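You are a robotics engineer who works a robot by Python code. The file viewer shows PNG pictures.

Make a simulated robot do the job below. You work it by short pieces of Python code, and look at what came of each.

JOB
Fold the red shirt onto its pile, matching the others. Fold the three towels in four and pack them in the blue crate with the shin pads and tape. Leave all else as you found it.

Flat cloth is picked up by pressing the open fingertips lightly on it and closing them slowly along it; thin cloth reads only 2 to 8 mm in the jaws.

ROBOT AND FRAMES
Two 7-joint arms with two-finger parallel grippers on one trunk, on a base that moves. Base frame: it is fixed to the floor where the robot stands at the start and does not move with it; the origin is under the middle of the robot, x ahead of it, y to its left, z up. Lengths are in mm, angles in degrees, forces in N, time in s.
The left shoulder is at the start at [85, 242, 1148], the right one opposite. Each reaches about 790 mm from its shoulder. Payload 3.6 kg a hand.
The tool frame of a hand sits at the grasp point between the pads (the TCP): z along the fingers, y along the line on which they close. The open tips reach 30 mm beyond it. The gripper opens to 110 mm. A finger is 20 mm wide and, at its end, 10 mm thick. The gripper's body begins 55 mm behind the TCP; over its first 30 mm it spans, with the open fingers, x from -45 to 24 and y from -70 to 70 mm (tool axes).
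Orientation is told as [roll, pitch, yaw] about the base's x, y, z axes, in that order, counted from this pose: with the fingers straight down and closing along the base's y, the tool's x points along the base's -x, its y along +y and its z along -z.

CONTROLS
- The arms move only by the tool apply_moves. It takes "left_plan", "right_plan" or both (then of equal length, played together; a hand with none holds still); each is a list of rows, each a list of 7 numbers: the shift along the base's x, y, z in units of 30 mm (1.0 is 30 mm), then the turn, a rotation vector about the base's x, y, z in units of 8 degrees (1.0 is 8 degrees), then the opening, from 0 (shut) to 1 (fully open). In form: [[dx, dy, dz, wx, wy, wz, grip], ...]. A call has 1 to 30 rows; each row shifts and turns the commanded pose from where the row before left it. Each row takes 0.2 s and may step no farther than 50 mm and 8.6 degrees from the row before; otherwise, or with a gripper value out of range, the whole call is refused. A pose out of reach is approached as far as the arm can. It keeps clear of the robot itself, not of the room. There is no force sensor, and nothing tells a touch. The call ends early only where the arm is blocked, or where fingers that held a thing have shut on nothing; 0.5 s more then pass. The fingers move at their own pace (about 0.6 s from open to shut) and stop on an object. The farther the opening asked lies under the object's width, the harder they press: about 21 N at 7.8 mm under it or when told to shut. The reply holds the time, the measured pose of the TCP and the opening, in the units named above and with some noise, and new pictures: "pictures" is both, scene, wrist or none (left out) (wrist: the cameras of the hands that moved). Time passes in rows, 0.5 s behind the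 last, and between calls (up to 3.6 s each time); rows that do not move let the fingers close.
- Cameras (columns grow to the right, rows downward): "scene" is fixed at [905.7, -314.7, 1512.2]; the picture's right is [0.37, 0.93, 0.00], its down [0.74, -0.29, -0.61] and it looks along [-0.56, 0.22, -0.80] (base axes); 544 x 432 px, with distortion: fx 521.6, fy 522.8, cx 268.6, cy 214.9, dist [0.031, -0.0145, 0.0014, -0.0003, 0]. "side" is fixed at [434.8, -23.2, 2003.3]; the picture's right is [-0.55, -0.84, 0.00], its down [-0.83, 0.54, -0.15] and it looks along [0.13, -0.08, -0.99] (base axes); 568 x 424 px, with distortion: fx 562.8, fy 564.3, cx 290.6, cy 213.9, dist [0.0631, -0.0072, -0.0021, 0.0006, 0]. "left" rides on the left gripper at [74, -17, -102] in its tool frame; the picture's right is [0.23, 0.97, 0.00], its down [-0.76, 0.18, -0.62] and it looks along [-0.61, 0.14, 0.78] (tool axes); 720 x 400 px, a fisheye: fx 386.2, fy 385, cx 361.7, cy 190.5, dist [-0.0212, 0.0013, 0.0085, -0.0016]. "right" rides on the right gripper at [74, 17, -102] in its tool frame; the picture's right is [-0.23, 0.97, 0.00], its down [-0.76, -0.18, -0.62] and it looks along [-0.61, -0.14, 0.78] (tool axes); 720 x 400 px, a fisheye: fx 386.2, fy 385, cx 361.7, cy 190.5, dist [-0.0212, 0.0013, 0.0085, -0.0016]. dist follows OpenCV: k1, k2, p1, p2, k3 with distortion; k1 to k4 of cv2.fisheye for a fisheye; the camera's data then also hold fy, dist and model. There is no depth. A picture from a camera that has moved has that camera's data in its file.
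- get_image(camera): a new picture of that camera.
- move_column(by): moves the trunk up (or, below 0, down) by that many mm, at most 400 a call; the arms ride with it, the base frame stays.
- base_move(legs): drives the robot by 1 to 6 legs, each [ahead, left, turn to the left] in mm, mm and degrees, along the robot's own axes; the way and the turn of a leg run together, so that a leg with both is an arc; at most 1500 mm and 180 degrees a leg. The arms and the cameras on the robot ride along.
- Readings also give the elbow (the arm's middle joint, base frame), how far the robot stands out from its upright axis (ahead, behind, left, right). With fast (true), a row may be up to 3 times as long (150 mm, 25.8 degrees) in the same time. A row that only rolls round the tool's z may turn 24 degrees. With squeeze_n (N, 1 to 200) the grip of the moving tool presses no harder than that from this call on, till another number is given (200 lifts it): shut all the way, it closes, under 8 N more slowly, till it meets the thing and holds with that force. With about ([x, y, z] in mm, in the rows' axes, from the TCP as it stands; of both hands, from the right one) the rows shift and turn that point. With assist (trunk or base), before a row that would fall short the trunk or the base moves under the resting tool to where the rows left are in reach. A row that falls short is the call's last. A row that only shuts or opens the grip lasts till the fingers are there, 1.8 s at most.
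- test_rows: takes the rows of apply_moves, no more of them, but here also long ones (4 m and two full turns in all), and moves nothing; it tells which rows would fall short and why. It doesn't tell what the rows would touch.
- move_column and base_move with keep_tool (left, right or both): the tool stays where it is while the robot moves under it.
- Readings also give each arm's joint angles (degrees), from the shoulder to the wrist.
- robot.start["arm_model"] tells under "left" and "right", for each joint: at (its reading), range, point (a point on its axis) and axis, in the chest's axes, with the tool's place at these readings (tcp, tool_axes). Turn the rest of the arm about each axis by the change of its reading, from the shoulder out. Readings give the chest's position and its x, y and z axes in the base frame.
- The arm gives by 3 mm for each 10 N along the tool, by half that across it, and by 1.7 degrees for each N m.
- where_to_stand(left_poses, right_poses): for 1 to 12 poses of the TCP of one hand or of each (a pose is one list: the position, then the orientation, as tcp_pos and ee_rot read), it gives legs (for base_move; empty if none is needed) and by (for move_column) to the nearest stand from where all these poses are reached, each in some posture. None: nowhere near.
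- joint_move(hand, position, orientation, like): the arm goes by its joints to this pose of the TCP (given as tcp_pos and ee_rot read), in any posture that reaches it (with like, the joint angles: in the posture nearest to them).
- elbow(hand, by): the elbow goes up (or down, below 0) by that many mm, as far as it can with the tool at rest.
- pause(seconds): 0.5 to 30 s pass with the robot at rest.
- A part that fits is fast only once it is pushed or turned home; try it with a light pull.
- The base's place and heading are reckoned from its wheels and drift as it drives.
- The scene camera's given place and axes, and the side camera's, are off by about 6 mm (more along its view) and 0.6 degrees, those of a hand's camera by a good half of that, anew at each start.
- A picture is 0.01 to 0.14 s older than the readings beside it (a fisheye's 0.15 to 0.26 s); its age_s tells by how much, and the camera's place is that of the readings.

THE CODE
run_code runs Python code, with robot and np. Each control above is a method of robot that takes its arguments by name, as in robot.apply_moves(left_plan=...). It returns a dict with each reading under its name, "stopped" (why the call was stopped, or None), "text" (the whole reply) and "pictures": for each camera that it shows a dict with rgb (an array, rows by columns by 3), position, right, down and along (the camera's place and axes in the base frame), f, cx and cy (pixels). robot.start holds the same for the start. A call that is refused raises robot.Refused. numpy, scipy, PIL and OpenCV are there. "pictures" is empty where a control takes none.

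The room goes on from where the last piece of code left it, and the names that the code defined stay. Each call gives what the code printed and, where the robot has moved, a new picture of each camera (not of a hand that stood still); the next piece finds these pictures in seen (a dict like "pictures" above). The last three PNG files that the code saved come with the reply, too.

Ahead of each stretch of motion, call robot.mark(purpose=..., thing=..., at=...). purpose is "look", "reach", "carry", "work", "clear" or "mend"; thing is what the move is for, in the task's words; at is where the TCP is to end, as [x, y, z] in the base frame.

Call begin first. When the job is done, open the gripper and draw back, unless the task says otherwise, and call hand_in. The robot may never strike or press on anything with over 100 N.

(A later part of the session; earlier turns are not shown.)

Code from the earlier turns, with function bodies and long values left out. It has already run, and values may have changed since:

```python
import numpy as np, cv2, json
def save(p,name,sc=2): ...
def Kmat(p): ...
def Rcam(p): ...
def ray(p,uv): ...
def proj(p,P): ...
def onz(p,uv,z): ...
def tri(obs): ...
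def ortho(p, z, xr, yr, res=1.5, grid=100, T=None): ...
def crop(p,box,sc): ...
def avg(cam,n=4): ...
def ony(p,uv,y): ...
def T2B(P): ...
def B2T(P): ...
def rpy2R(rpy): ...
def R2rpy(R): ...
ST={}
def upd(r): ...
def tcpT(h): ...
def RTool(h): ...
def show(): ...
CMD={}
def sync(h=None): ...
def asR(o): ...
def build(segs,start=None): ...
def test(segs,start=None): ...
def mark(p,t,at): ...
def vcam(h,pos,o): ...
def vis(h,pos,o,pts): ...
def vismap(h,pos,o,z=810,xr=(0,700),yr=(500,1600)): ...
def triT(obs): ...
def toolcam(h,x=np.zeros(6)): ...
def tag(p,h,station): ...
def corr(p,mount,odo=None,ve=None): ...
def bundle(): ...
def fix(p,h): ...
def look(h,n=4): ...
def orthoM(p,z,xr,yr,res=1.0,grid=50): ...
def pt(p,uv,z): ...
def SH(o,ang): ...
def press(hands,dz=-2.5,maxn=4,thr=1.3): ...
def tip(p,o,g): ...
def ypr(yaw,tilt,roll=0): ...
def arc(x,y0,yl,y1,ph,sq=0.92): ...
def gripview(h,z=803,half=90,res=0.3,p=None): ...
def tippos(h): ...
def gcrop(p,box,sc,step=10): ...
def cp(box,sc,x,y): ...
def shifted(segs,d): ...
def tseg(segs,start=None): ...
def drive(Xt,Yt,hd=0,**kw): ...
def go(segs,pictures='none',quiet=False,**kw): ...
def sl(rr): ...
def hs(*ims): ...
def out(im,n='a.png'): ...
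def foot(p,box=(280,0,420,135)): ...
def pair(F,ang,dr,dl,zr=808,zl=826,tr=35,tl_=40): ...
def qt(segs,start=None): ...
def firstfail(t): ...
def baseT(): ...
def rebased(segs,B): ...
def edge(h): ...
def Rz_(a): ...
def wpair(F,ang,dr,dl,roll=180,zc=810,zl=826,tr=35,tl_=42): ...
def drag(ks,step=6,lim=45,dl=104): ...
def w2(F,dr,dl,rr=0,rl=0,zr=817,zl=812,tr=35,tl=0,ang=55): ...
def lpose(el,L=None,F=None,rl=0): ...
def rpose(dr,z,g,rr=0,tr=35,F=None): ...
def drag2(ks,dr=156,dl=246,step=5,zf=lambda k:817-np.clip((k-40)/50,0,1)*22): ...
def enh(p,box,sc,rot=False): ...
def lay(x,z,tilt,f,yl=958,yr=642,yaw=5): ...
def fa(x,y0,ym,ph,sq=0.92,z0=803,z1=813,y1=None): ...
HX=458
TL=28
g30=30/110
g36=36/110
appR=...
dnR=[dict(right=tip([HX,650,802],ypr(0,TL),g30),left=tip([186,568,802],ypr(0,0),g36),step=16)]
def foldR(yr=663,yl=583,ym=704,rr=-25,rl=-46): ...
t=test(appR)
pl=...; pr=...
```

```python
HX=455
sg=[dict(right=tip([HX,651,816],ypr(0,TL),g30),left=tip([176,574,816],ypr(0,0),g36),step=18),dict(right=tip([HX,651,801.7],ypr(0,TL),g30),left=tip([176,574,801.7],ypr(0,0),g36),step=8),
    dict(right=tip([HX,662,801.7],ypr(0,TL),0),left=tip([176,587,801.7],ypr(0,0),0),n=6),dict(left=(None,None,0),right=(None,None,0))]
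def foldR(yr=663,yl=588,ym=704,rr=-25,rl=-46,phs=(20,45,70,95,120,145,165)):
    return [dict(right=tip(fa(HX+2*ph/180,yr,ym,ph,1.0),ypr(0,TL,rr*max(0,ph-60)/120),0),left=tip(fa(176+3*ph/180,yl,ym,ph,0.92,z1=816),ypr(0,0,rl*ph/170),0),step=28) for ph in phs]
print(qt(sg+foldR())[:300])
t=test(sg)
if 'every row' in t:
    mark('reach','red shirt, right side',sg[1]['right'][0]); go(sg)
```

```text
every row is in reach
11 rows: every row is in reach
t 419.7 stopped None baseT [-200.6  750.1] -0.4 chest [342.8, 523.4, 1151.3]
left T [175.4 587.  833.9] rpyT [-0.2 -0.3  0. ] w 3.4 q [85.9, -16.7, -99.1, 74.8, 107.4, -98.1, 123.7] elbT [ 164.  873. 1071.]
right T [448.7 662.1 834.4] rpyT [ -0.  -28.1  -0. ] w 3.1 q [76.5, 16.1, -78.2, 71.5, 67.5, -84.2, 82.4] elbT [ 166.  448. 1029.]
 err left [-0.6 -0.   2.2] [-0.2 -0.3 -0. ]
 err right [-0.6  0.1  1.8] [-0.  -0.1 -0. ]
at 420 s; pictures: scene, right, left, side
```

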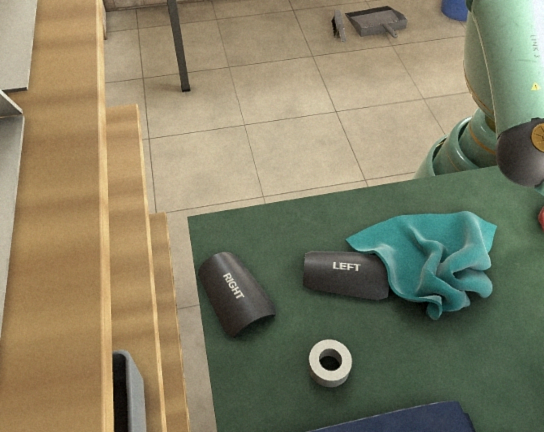

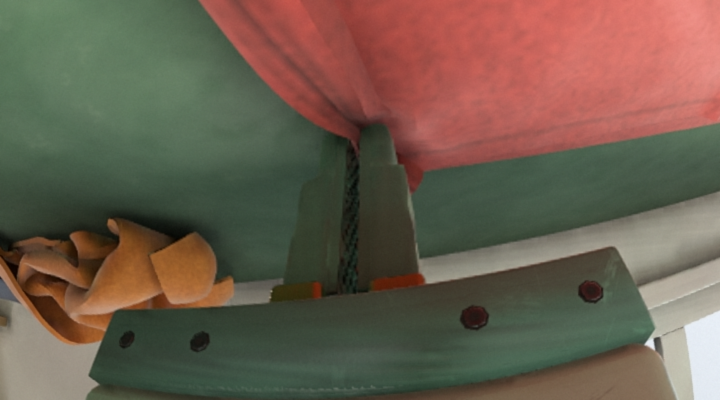

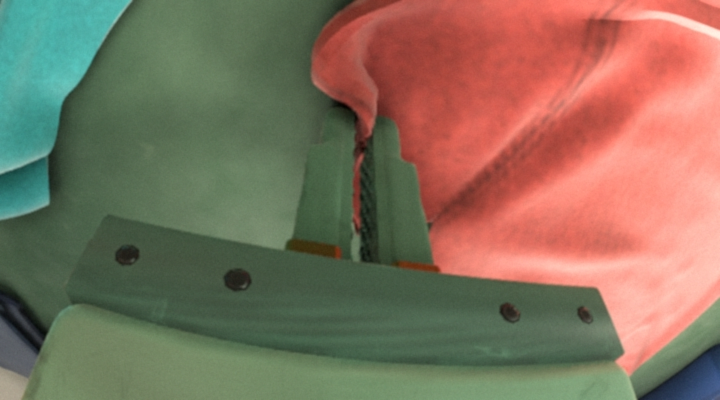

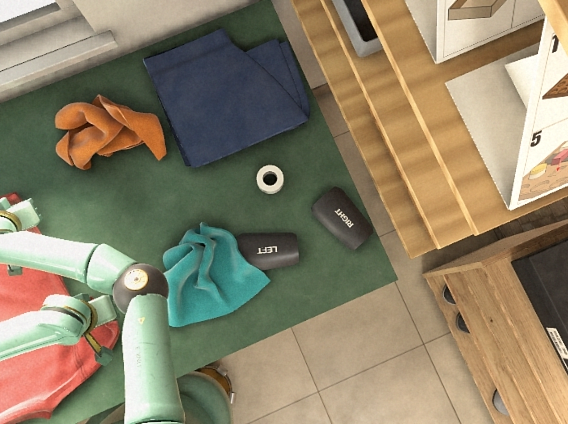

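```python
fr=foldR()
mark('work','red shirt, right side',fr[-1]['left'][0])
go(fr[:2],quiet=True); e=np.linalg.norm(tcpT('left')-CMD['left'][0]); print('lag',e)
if e<3.5:
    go(fr[2:])
    pr=look('right',3); pl=look('left',3); ps=look('side',3)
    out(orthoM(ps,806,(0,560),(600,880),0.6,20),'a.png'); out(hs(orthoM(pl,808,(40,420),(660,1000),0.6,20),orthoM(pr,808,(380,560),(660,860),0.4,20)),'b.png')
```

```text
lag 0.7762517070891437
t 423.6 stopped None baseT [-200.7  750.2] -0.4 chest [343.7, 523.6, 1151.4]
left T [179.  838.3 865.9] rpyT [-44.6   0.1   0.1] w 2.9 q [57.6, 53.9, -70.8, 125.1, 97.4, -58.3, 75.1] elbT [  42. 1227. 1015.]
right T [452.  755.3 853.3] rpyT [-22.1 -28.    0.1] w 2.4 q [83.0, -19.2, -84.5, 27.5, 66.5, -97.4, 88.2] elbT [ 157.  637. 1065.]
 err left [0.3 1.1 0.9] [0.  0.1 0.1]
 err right [-0.2  0.5  0.6] [-0.2 -0.  -0. ]
at 424 s; pictures: scene, right, left, side, a.png, b.png
```

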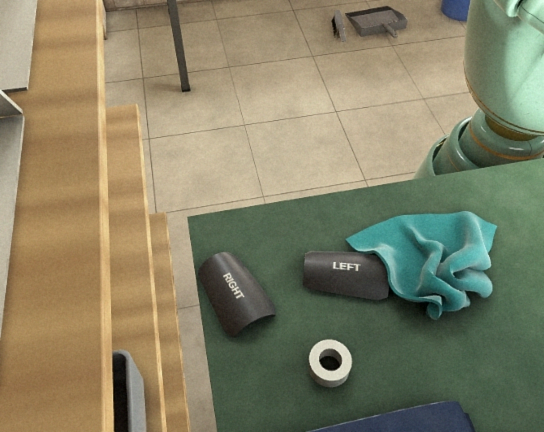

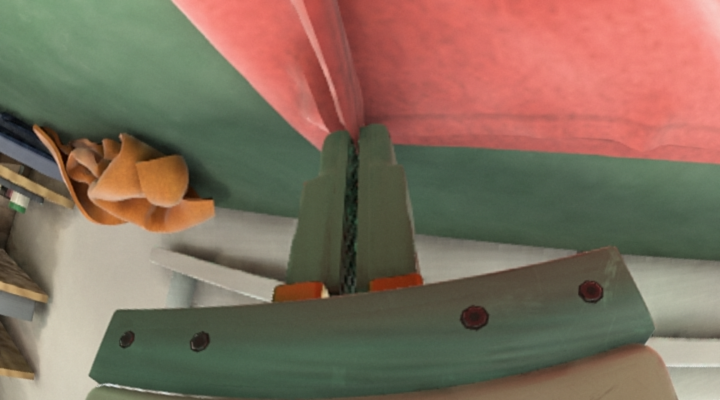

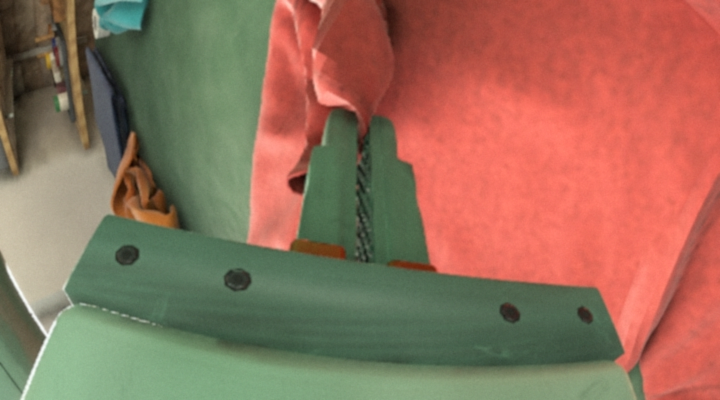

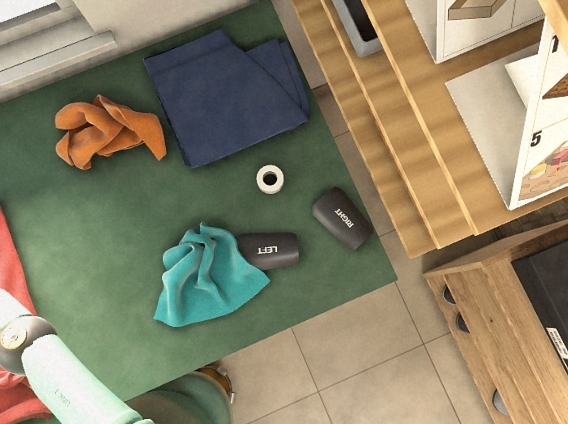

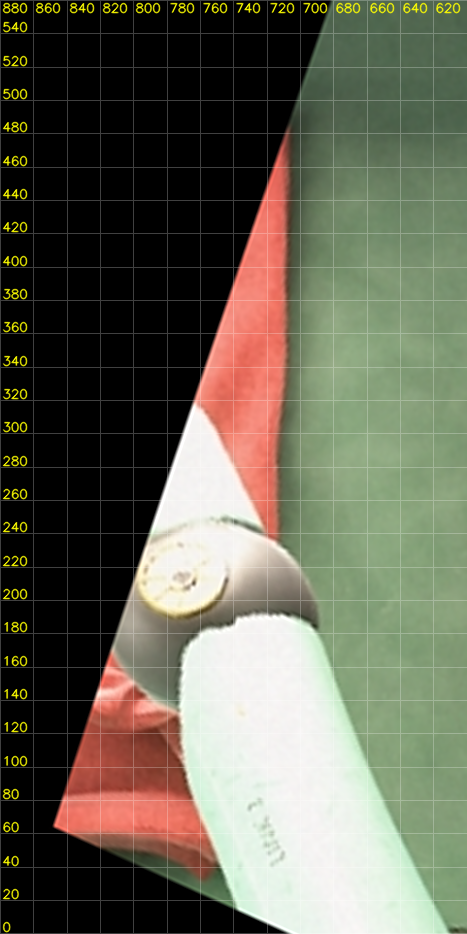

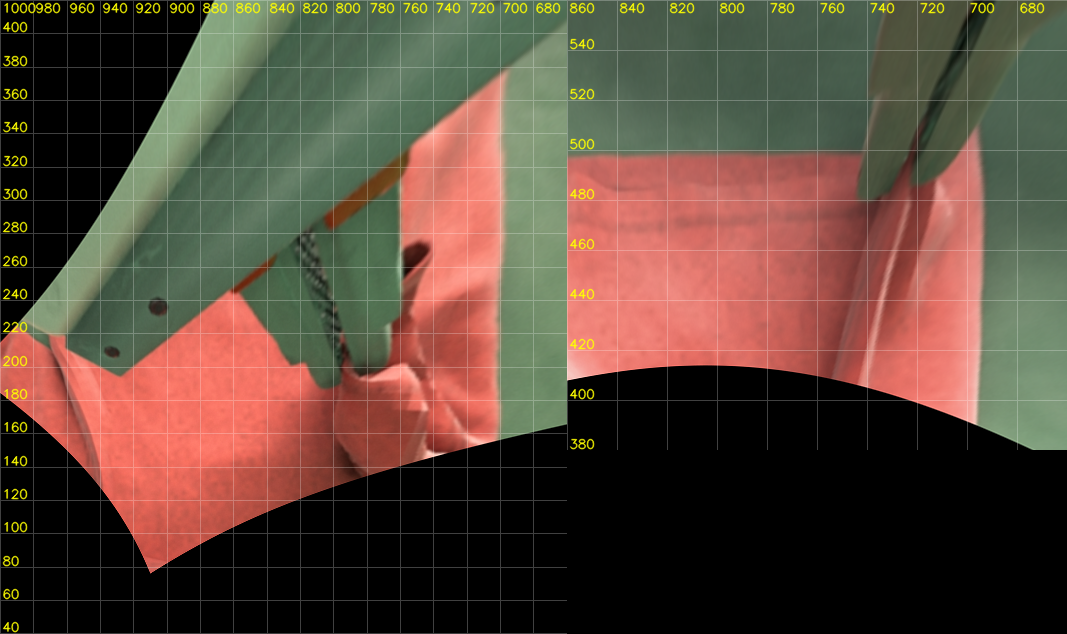

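```python
sg=[dict(right=tip([457,750,812],ypr(0,TL,-28),0),left=tip([179,826,819],ypr(0,0,-50),0),n=3),
    dict(right=tip([457,753,813],ypr(0,TL,-28),16/110),left=tip([179,828,821],ypr(0,0,-50),15/110),n=2),
    dict(right=tip([456,772,815],ypr(0,TL,-28),16/110),left=tip([179,862,823],ypr(0,0,-50),15/110),step=12),
    dict(right=tip([445,775,860],ypr(0,TL,-18),g30),left=tip([185,890,875],ypr(0,0,-32),g30),step=30),
    dict(right=([330,670,1000],ypr(25,2),0.9),left=([150,900,1010],ypr(-30,-12),0.9),step=42)]
t=test(sg)
if 'every row' in t:
    go(sg[:3],quiet=True); mark('clear','red shirt',sg[-1]['left'][0]); go(sg[3:])
    pr=look('right',3); pl=look('left',3)
    out(orthoM(pl,808,(0,380),(640,1110),0.6,20),'a.png'); out(orthoM(pr,806,(260,600),(640,1040),0.6,20),'b.png')
```

```text
17 rows: right hand would fall short: row 2, 3, 6, 7, 8 (row 2: joint 2 at its end (1 is at the shoulder); short by 5.0 mm and 2.0 degrees; another posture of the arm reaches the last pose; with assist the robot looks for a place from which the rows are in reach)
at 424 s; pictures: scene, side
```

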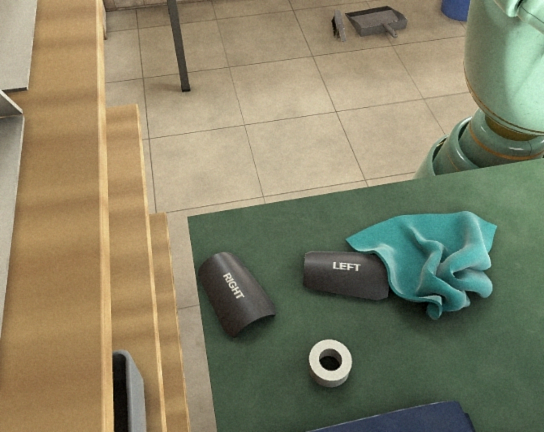

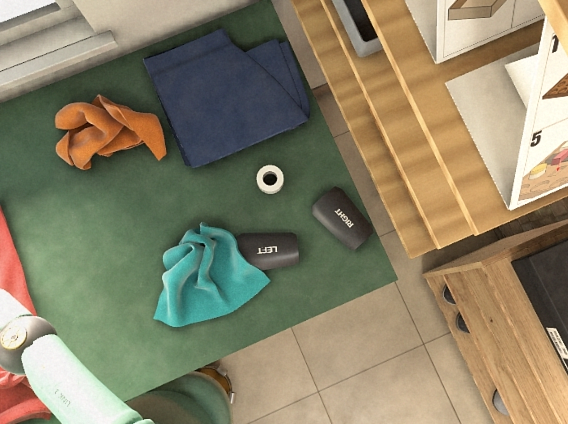

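```python
sg[0]['right']=tip([457,750,811],ypr(0,32,-20),0); sg[1]['right']=tip([457,753,812],ypr(0,33,-19),16/110); sg[2]['right']=tip([456,772,813],ypr(0,35,-15),16/110); sg[3]['right']=tip([445,772,860],ypr(0,30,-8),g30)
t=test(sg)
if 'every row' in t:
    go(sg[:3],quiet=True); mark('clear','red shirt',sg[-1]['left'][0]); go(sg[3:])
    pr=look('right',3); pl=look('left',3)
    out(orthoM(pl,808,(0,380),(640,1110),0.6,20),'a.png'); out(orthoM(pr,806,(260,600),(640,1040),0.6,20),'b.png')
```

```text
17 rows: every row is in reach
t 429.4 stopped None baseT [-200.7  750.2] -0.4 chest [343.3, 523.3, 1151.8]
left T [ 149.6  899.3 1011.3] rpyT [  0.   11.8 -29.8] w 99.1 q [107.8, 39.4, -87.9, 126.6, 150.6, -121.7, 100.5] elbT [ 142. 1167. 1183.]
right T [ 329.3  670.8 1001.2] rpyT [-0.1 -2.  24.8] w 98.6 q [94.4, 20.7, -73.7, 88.8, 128.5, -128.6, 87.4] elbT [ 184.  423. 1125.]
 err left [-0.4 -0.7  1.3] [-0.1 -0.2  0.2]
 err right [-0.7  0.8  1.2] [-0.1 -0.  -0.2]
at 429 s; pictures: scene, right, left, side, a.png, b.png
```

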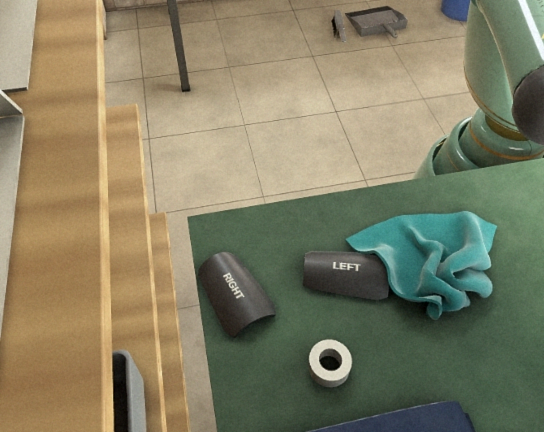

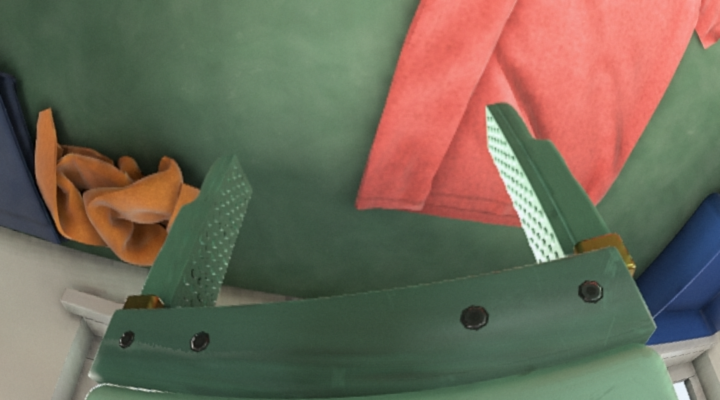

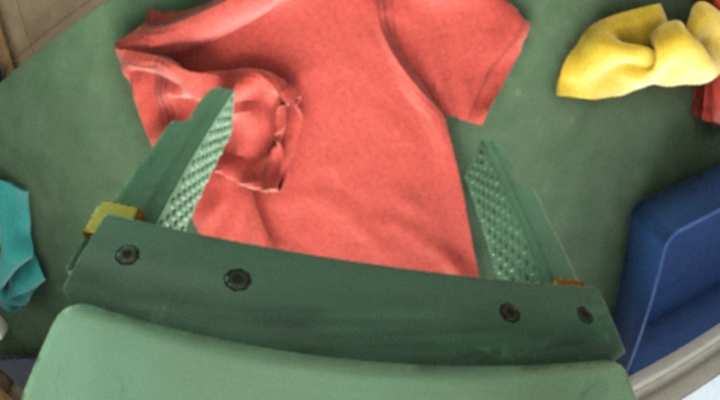

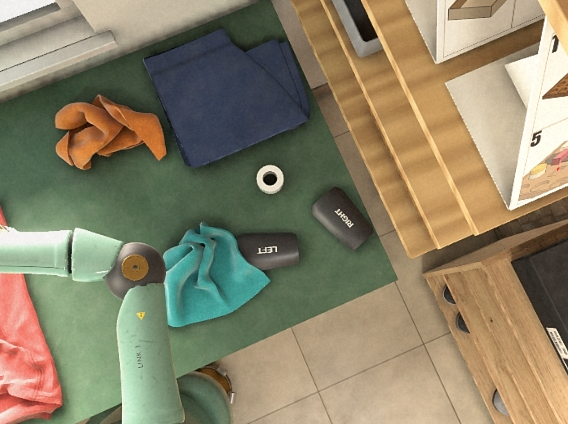

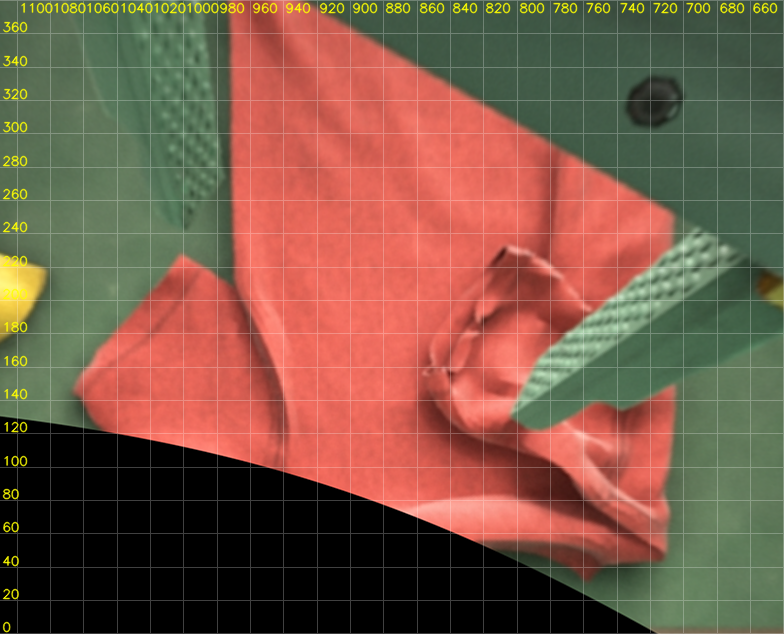

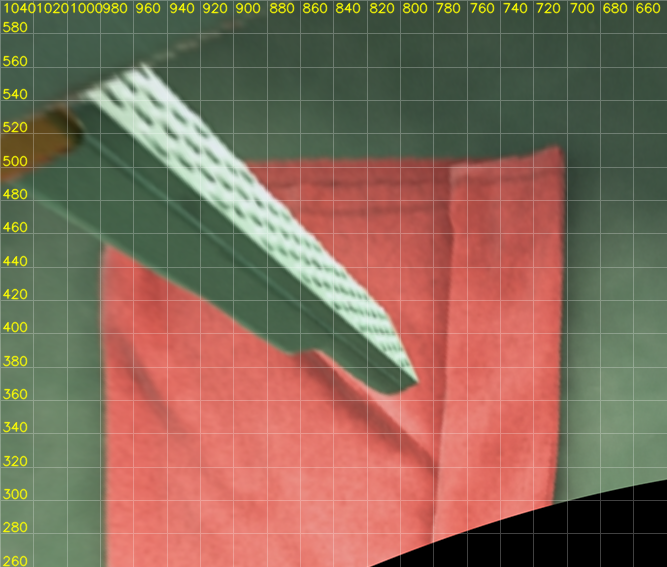

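```python
mark('reach','red shirt, left side',tip([HX,969,802],ypr(0,TL),0)[0])
drive(-200,865)
appL=[dict(left=tip([330,1010,960],ypr(-12,8),0.5),right=tip([185,800,975],ypr(10,-5),0.5),step=45),
      dict(left=tip([420,972,915],ypr(0,18),g30),right=tip([172,935,935],ypr(5,-5),g36),step=42),
      dict(left=tip([HX-8,968,850],ypr(0,TL),g30),right=tip([172,1038,850],ypr(0,0),g36),step=35)]
dnL=[dict(left=tip([HX,969,802],ypr(0,TL),g30),right=tip([170,1043,802],ypr(0,0),g36),step=16)]
def foldL(yl=958,yr=1030,ym=907,xr=170,phs=(20,45,70,95,120,145,165)):
    return [dict(left=tip(fa(HX+2*ph/180,yl,ym,ph,1.0),ypr(0,TL+3*ph/180,22*max(0,ph-60)/120),0),right=tip(fa(xr+3*ph/180,yr,ym,ph,0.92,z1=822),ypr(0,0,46*ph/170),0),step=28) for ph in phs]
print(qt(appL+dnL+foldL())[:500])
```

```text
t 431.1 stopped None baseT [-206.3  860.6] 0.2 chest [362.4, 634.9, 1152.0]
left T [ 149.  1013.1 1010.3] rpyT [  0.   11.8 -29.6] w 99.1 q [107.7, 39.4, -87.9, 126.5, 150.4, -121.6, 100.5] elbT [ 140. 1280. 1182.]
right T [ 329.2  785.5 1001.1] rpyT [-0.1 -2.  25. ] w 98.6 q [94.4, 20.7, -73.7, 88.8, 128.5, -128.6, 87.4] elbT [ 184.  538. 1125.]
every row is in reach
at 431 s; pictures: scene, right, left, side
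```

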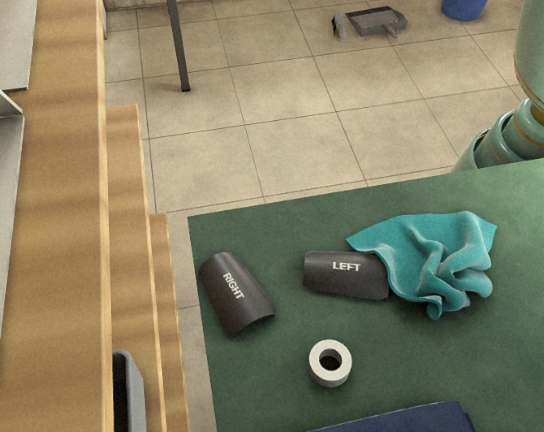

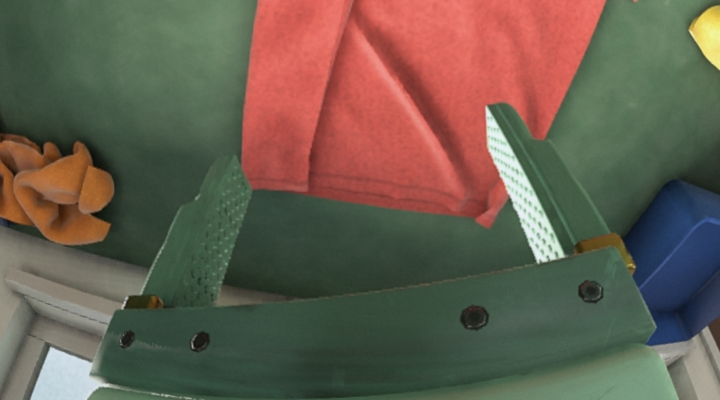

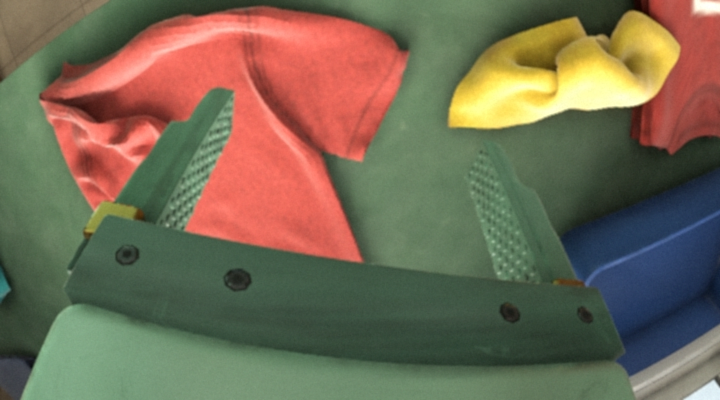

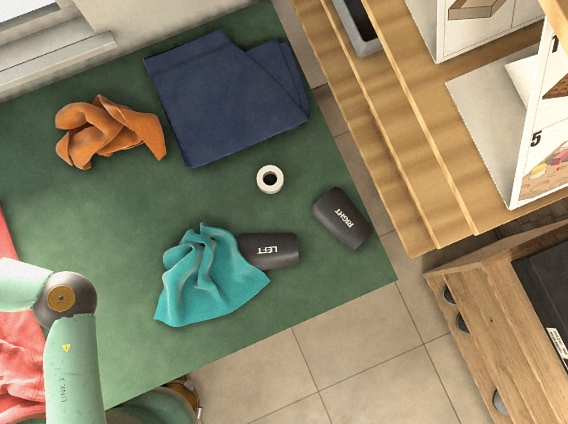

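```python
pr0=look('right',3); pl0=look('left',3)
out(hs(orthoM(pl0,806,(20,320),(690,1110),0.7,20),orthoM(pr0,806,(260,560),(660,1020),0.7,20)),'b.png')
t=test(appL)
if 'every row' in t:
    go(appL)
    pr=look('right',3); pl=look('left',3)
    out(hs(orthoM(pl,805,(400,560),(880,1040),0.3,20),orthoM(pr,805,(110,270),(940,1100),0.3,20)),'a.png')
```

```text
13 rows: every row is in reach
t 434.7 stopped None baseT [-206.3  860.4] 0.2 chest [362.0, 635.2, 1152.7]
left T [440.5 969.5 880.7] rpyT [ -0.1 -27.9   0.1] w 30.2 q [81.2, 21.7, -78.9, 79.7, 74.6, -89.6, 85.6] elbT [ 167. 1194. 1056.]
right T [ 172.1 1038.   880.2] rpyT [0.1 0.  0.2] w 35.8 q [87.7, -18.6, -92.6, 74.7, 111.9, -106.9, 127.6] elbT [ 162.  748. 1085.]
 err left [-0.8  1.5 -0.2] [-0.1  0.1  0.1]
 err right [0.1 0.  0.2] [0.1 0.  0.2]
at 435 s; pictures: scene, right, left, side, b.png, a.png
```

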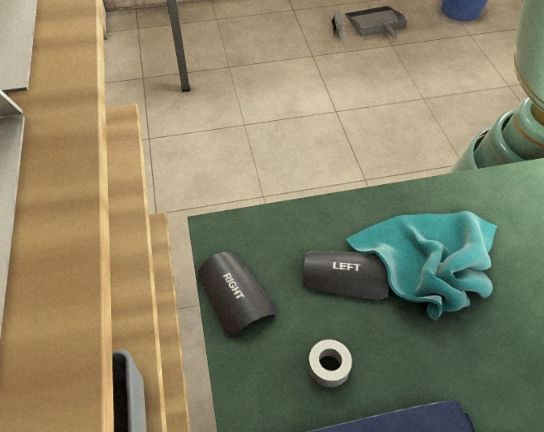

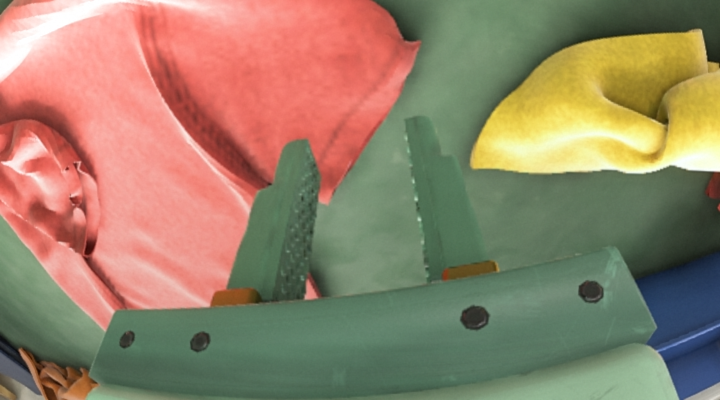

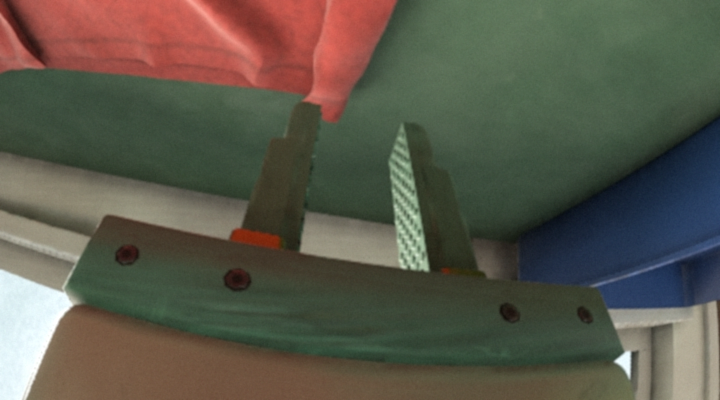

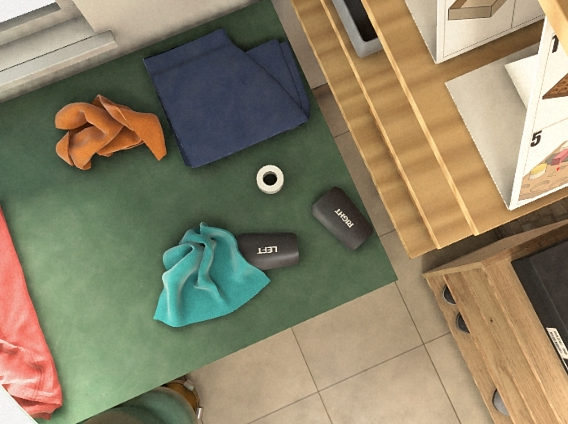

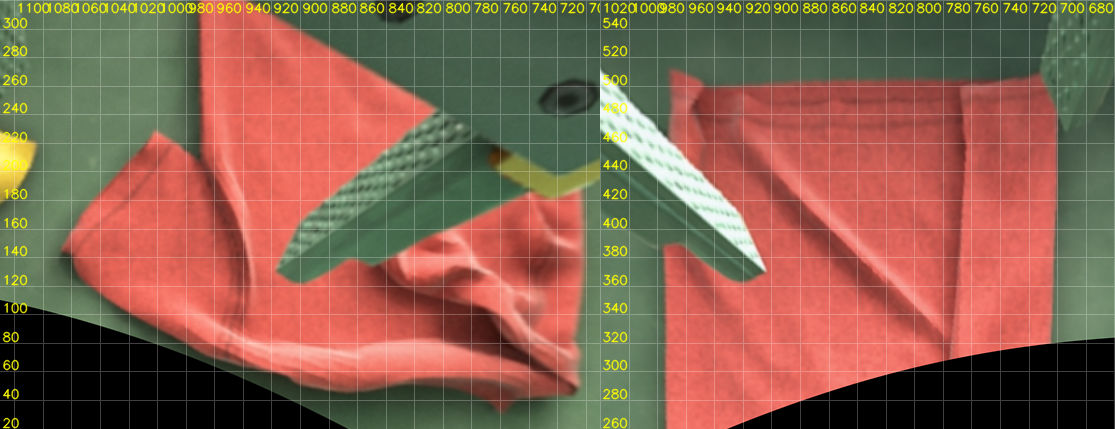

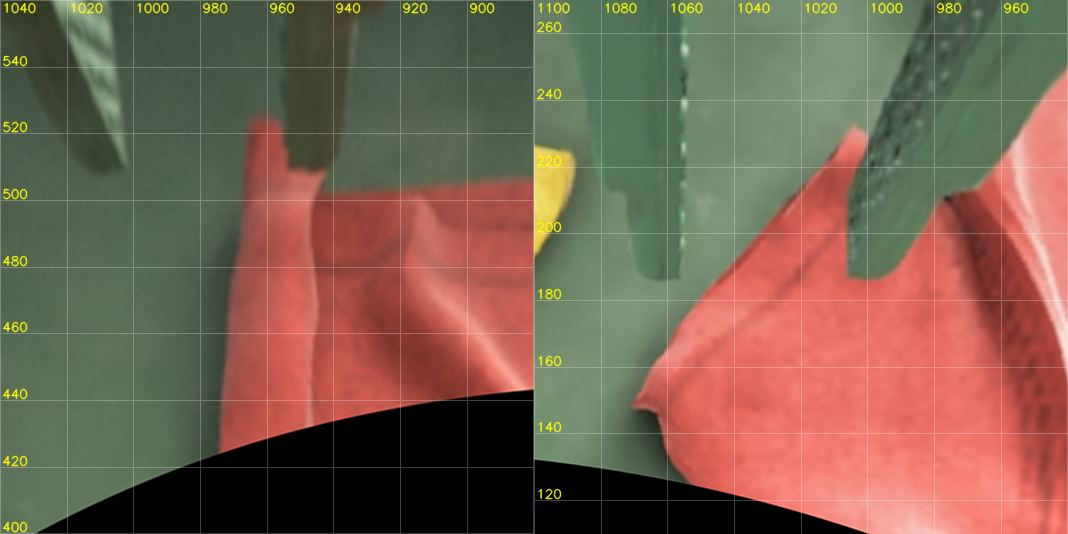

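```python
sg=[dict(left=tip([HX,964,818],ypr(0,TL),32/110),right=tip([176,1046,816],ypr(0,0),g36),step=18),dict(left=tip([HX,964,801.9],ypr(0,TL),32/110),right=tip([176,1046,801.7],ypr(0,0),g36),step=8),
    dict(left=tip([HX,953,801.9],ypr(0,TL),0),right=tip([176,1033,801.7],ypr(0,0),0),n=6),dict(left=(None,None,0),right=(None,None,0))]
fl=foldL(953,1033,905,176)
print(qt(sg+fl)[:300])
t=test(sg)
if 'every row' in t:
    go(sg)
    if min(ST['left_gripper_width'],ST['right_gripper_width'])>1.8:
        mark('work','red shirt, left side',fl[-1]['right'][0])
        go(fl[:2],quiet=True); e=max(np.linalg.norm(tcpT(h)-CMD[h][0]) for h in ('left','right')); print('lag',e)
        if e<3.5:
            go(fl[2:])
            pr=look('right',3); pl=look('left',3)
            out(hs(orthoM(pr,810,(40,420),(660,1000),0.6,20),orthoM(pl,810,(380,560),(760,960),0.4,20)),'b.png')
```

```text
every row is in reach
12 rows: every row is in reach
t 437.4 stopped None baseT [-206.3  860.4] 0.2 chest [361.5, 635.8, 1152.9]
left T [448.5 957.  835.3] rpyT [ -0.  -28.4  -0.2] w 2.2 q [77.2, 17.3, -79.8, 72.1, 67.9, -82.7, 82.2] elbT [ 166. 1171. 1034.]
right T [ 175.6 1033.9  832.3] rpyT [ 0.1  0.  -0.1] w 2.9 q [82.0, -18.2, -95.5, 71.5, 105.2, -102.3, 123.4] elbT [ 155.  747. 1056.]
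 err left [-0.8  4.   2.5] [-0.  -0.4 -0.2]
 err right [-0.4  0.9  0.6] [ 0.1 -0.  -0.1]
lag 1.81446079536947
t 442.8 stopped None baseT [-206.3  860.4] 0.2 chest [362.4, 634.9, 1151.5]
left T [450.4 850.4 854.3] rpyT [ 19.4 -30.7  -0.2] w 2.2 q [83.0, -15.0, -86.9, 36.9, 67.1, -97.2, 93.1] elbT [ 164.  996. 1062.]
right T [177.7 761.8 873.7] rpyT [44.5  0.   0. ] w 2.9 q [50.5, 54.4, -60.9, 126.1, 100.2, -64.7, 74.6] elbT [  26.  382. 1002.]
 err left [-0.1  1.7 -0.3] [ 0.1  0.  -0.1]
 err right [-1.1  1.5 -0.1] [-0.1 -0.   0. ]
at 443 s; pictures: scene, right, left, side, b.png
```

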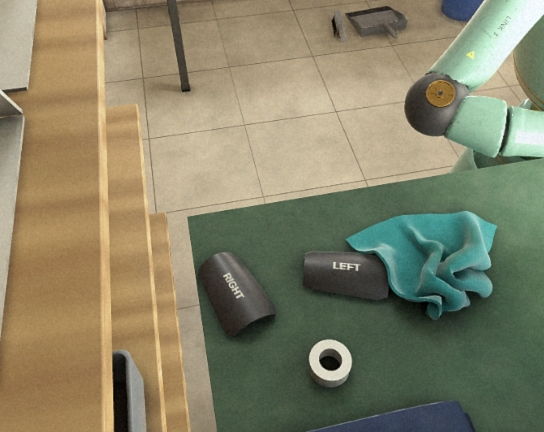

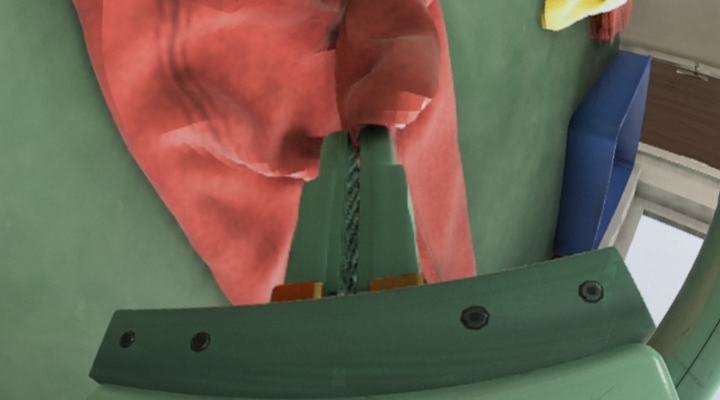

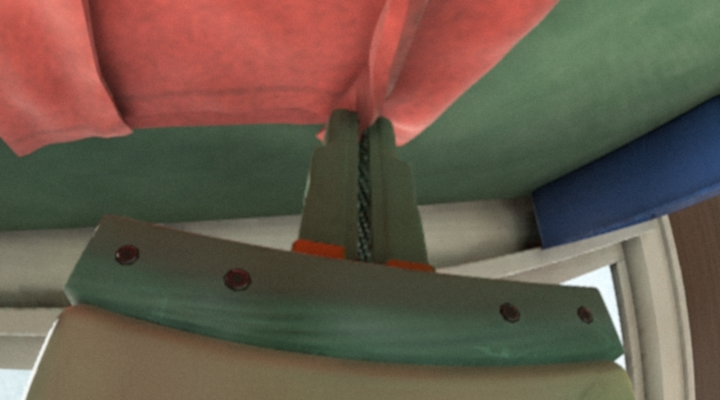

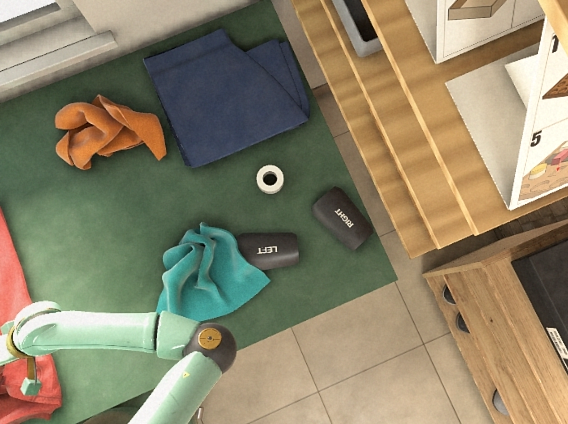

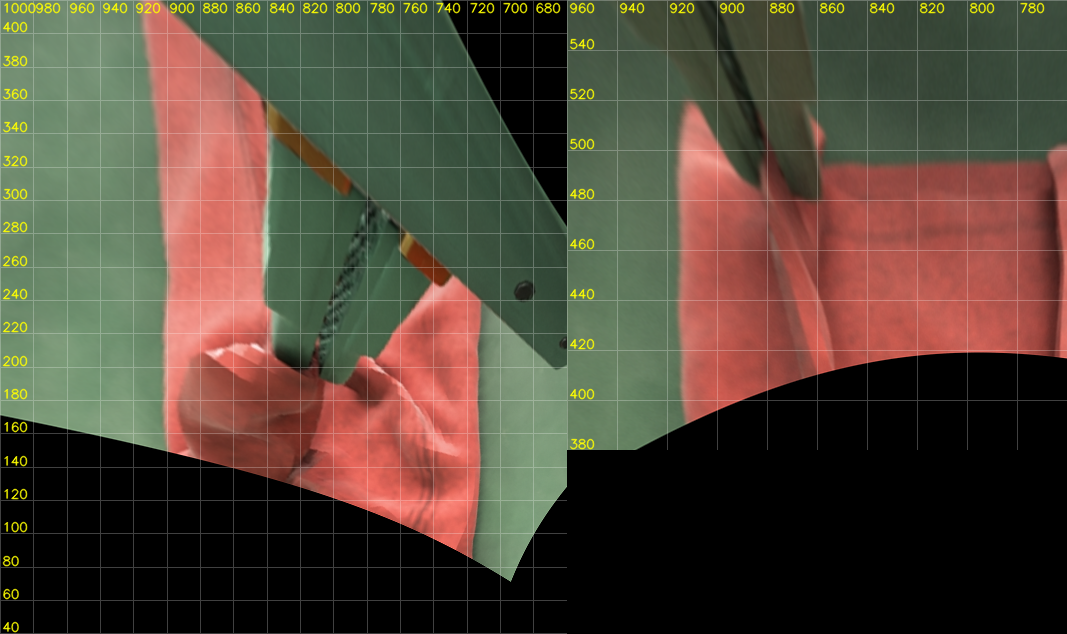

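```python
sg=[dict(left=tip([457,844,812],ypr(0,32,20),0),right=tip([179,783,826],ypr(0,0,50),0),n=3),
    dict(left=tip([457,841,813],ypr(0,33,19),16/110),right=tip([179,781,828],ypr(0,0,50),15/110),n=2),
    dict(left=tip([456,822,814],ypr(0,35,15),16/110),right=tip([179,746,831],ypr(0,0,50),15/110),step=12),
    dict(left=tip([445,824,860],ypr(0,30,8),g30),right=tip([185,720,880],ypr(0,0,32),g30),step=30),
    dict(left=([320,930,1000],ypr(-25,0),0.9),right=([140,720,1010],ypr(30,-14),0.9),step=42)]
t=test(sg)
if 'every row' in t:
    go(sg[:3],quiet=True); mark('clear','red shirt',sg[-1]['right'][0]); go(sg[3:])
    pr=look('right',3); pl=look('left',3)
    out(hs(orthoM(pr,812,(0,380),(660,960),0.6,20),orthoM(pl,808,(200,580),(660,960),0.6,20)),'a.png')
```

```text
17 rows: every row is in reach
t 447.4 stopped None baseT [-206.3  860.4] 0.2 chest [362.3, 634.9, 1152.0]
left T [ 320.1  931.6 1000.6] rpyT [ -0.2  -0.4 -24.9] w 98.6 q [96.4, 19.7, -76.7, 88.7, 130.5, -126.7, 87.9] elbT [ 185. 1184. 1134.]
right T [ 139.6  721.  1009.6] rpyT [-0.2 13.8 29.7] w 99.1 q [105.2, 37.0, -85.6, 126.6, 153.3, -125.0, 105.7] elbT [ 150.  457. 1173.]
 err left [0.1 1.6 0.6] [-0.4 -0.3  0.1]
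 err right [-0.4  1.  -0.4] [-0.1 -0.3 -0.3]
at 447 s; pictures: scene, right, left, side, a.png
```

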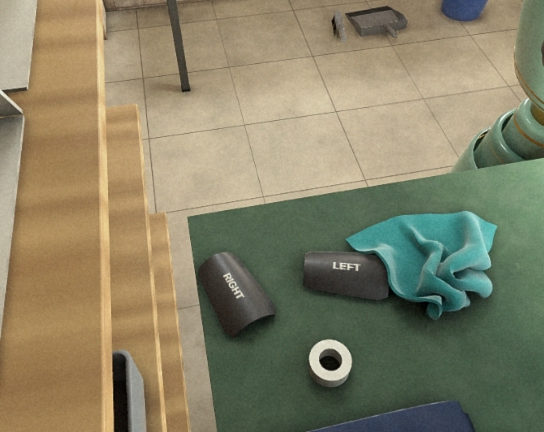

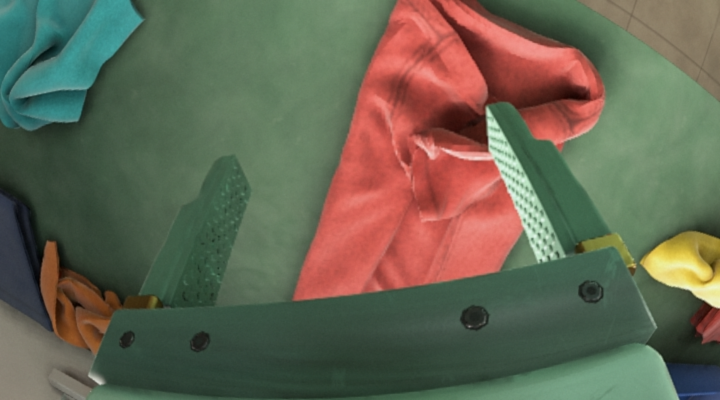

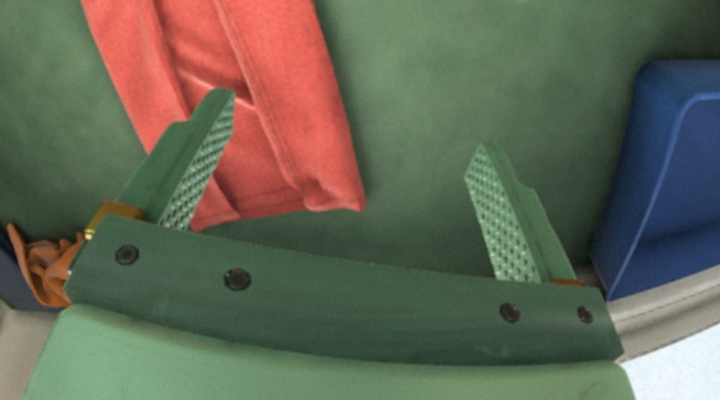

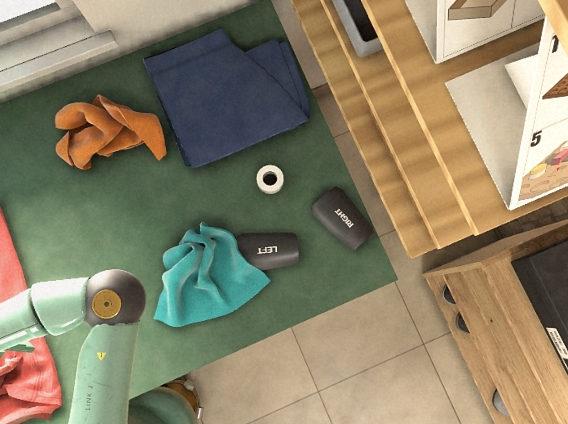

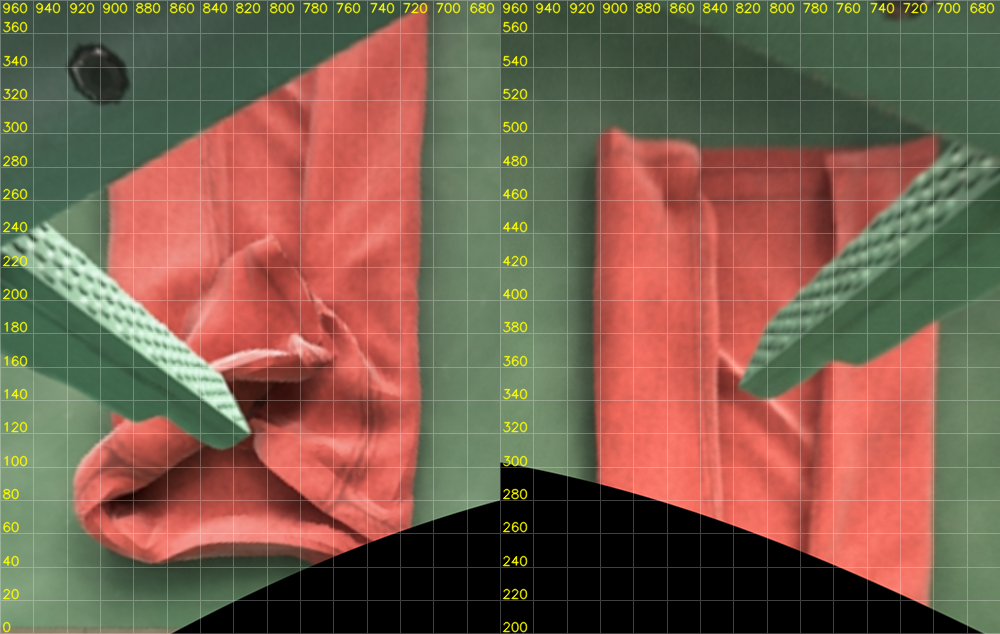

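```python
sg=[dict(left=([210,985,970],ypr(-55,0),0.9),step=40),dict(left=([135,935,930],ypr(-80,0),0.9),step=35)]
t=test(sg)
if 'every row' in t:
    mark('mend','red shirt, left sleeve',[150,790,850]); go(sg)
    pl2=look('left',4)
    out(gcrop(pl2,(150,30,560,290),2.5,20),'a.png'); out(gcrop(pr,(340,0,630,240),3,20),'b.png')
```

```text
7 rows: every row is in reach
t 449.3 stopped None baseT [-206.3  860.4] 0.2 chest [362.2, 635.0, 1152.2]
left T [134.4 937.2 930.8] rpyT [  0.1   0.1 -80.1] w 98.6 q [80.4, 26.3, -77.0, 130.9, 126.9, -131.9, 69.2] elbT [ 159. 1217. 1055.]
right T [ 139.9  721.6 1010.5] rpyT [-0.1 13.8 29.7] w 99.1 q [105.2, 36.9, -85.6, 126.4, 153.4, -125.0, 105.5] elbT [ 149.  458. 1174.]
 err left [-0.6  2.2  0.8] [ 0.1 -0.1 -0.1]
at 449 s; pictures: scene, left, side, a.png, b.png
```

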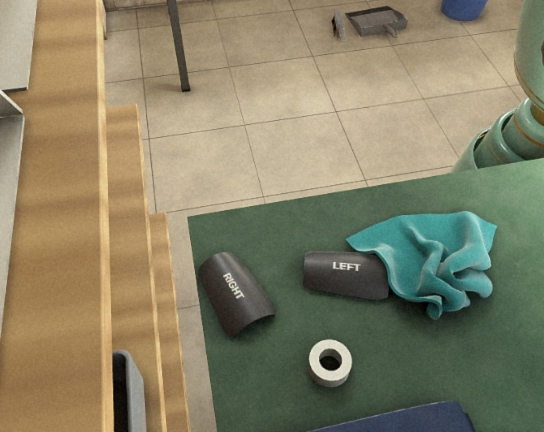

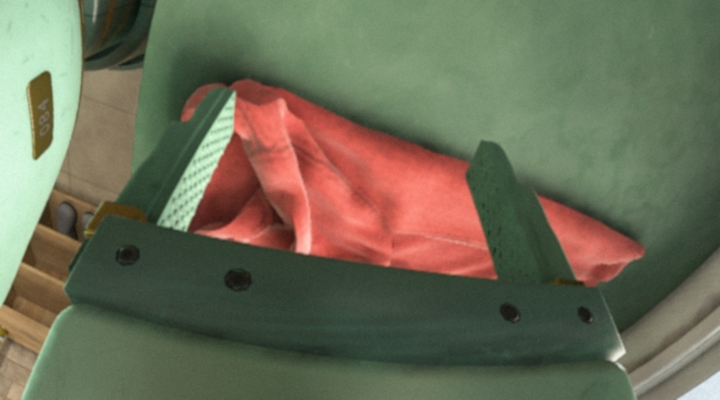

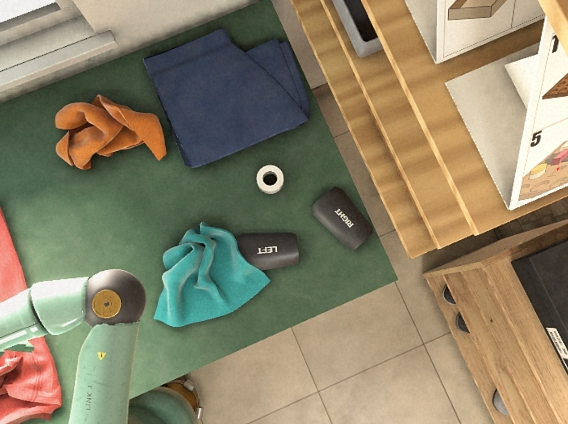

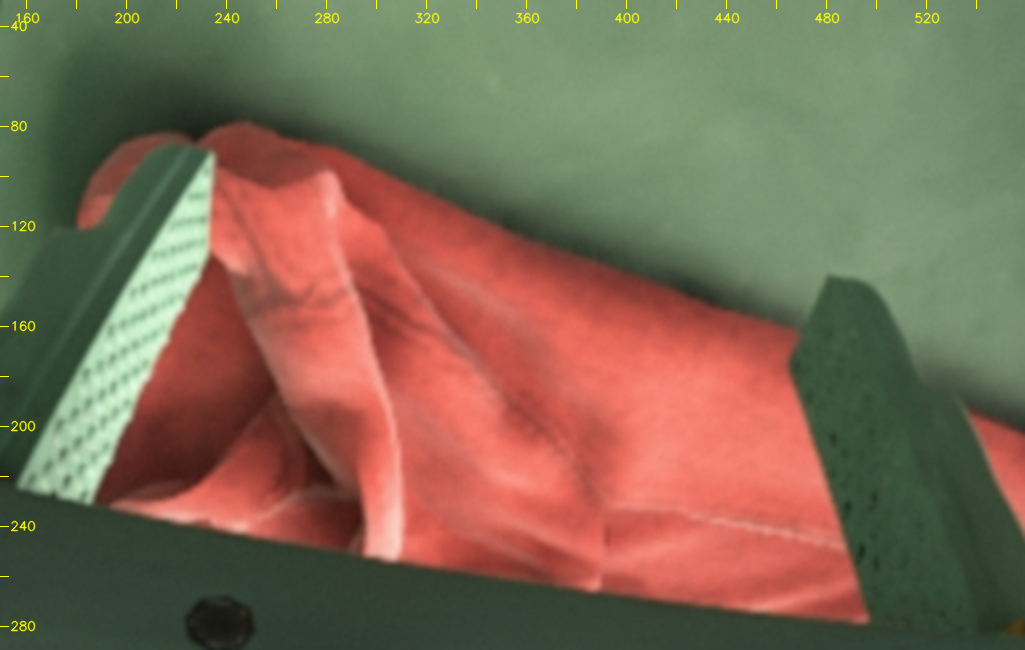

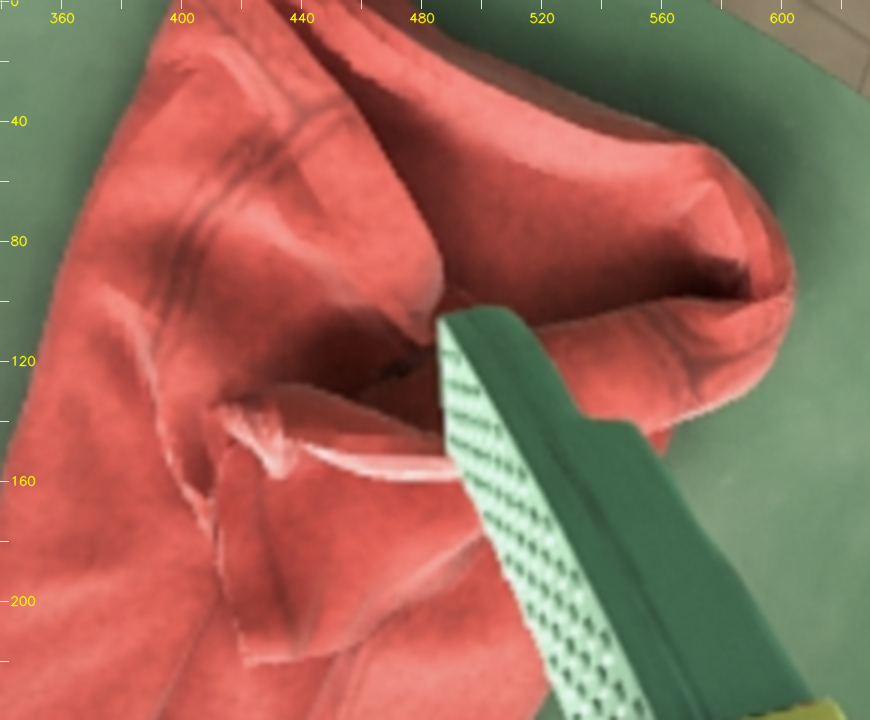

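```python
for nm,a,b in [('cuff low',(389,266),(421,220)),('seam edge',(247,147),(552,102)),('seam crest',(290,148),(575,135)),('crest knee',(281,98),(604,98)),('pit',(391,232),(462,206))]:
    print(nm,triT([(pl2,a),(pr,b)]))
# dense look along the crest with both views at several heights
out(hs(*[np.vstack([orthoM(p,z,(30,260),(730,930),0.7,20) for p in (pl2,pr)]) for z in (815,830,845)]),'a.png')
```

```text
cuff low (array([226.1, 791.4, 828.5]), [3.6, 3.6])
seam edge (array([ 91.5, 859. , 824.4]), [3.1, 3.1])
seam crest (array([112.2, 881.4, 842.8]), [2.1, 2.1])
crest knee (array([ 85.3, 902.5, 828.4]), [14.3, 14.3])
pit (array([209.1, 823.3, 821.7]), [0.3, 0.3])
at 449 s; pictures: a.png
```

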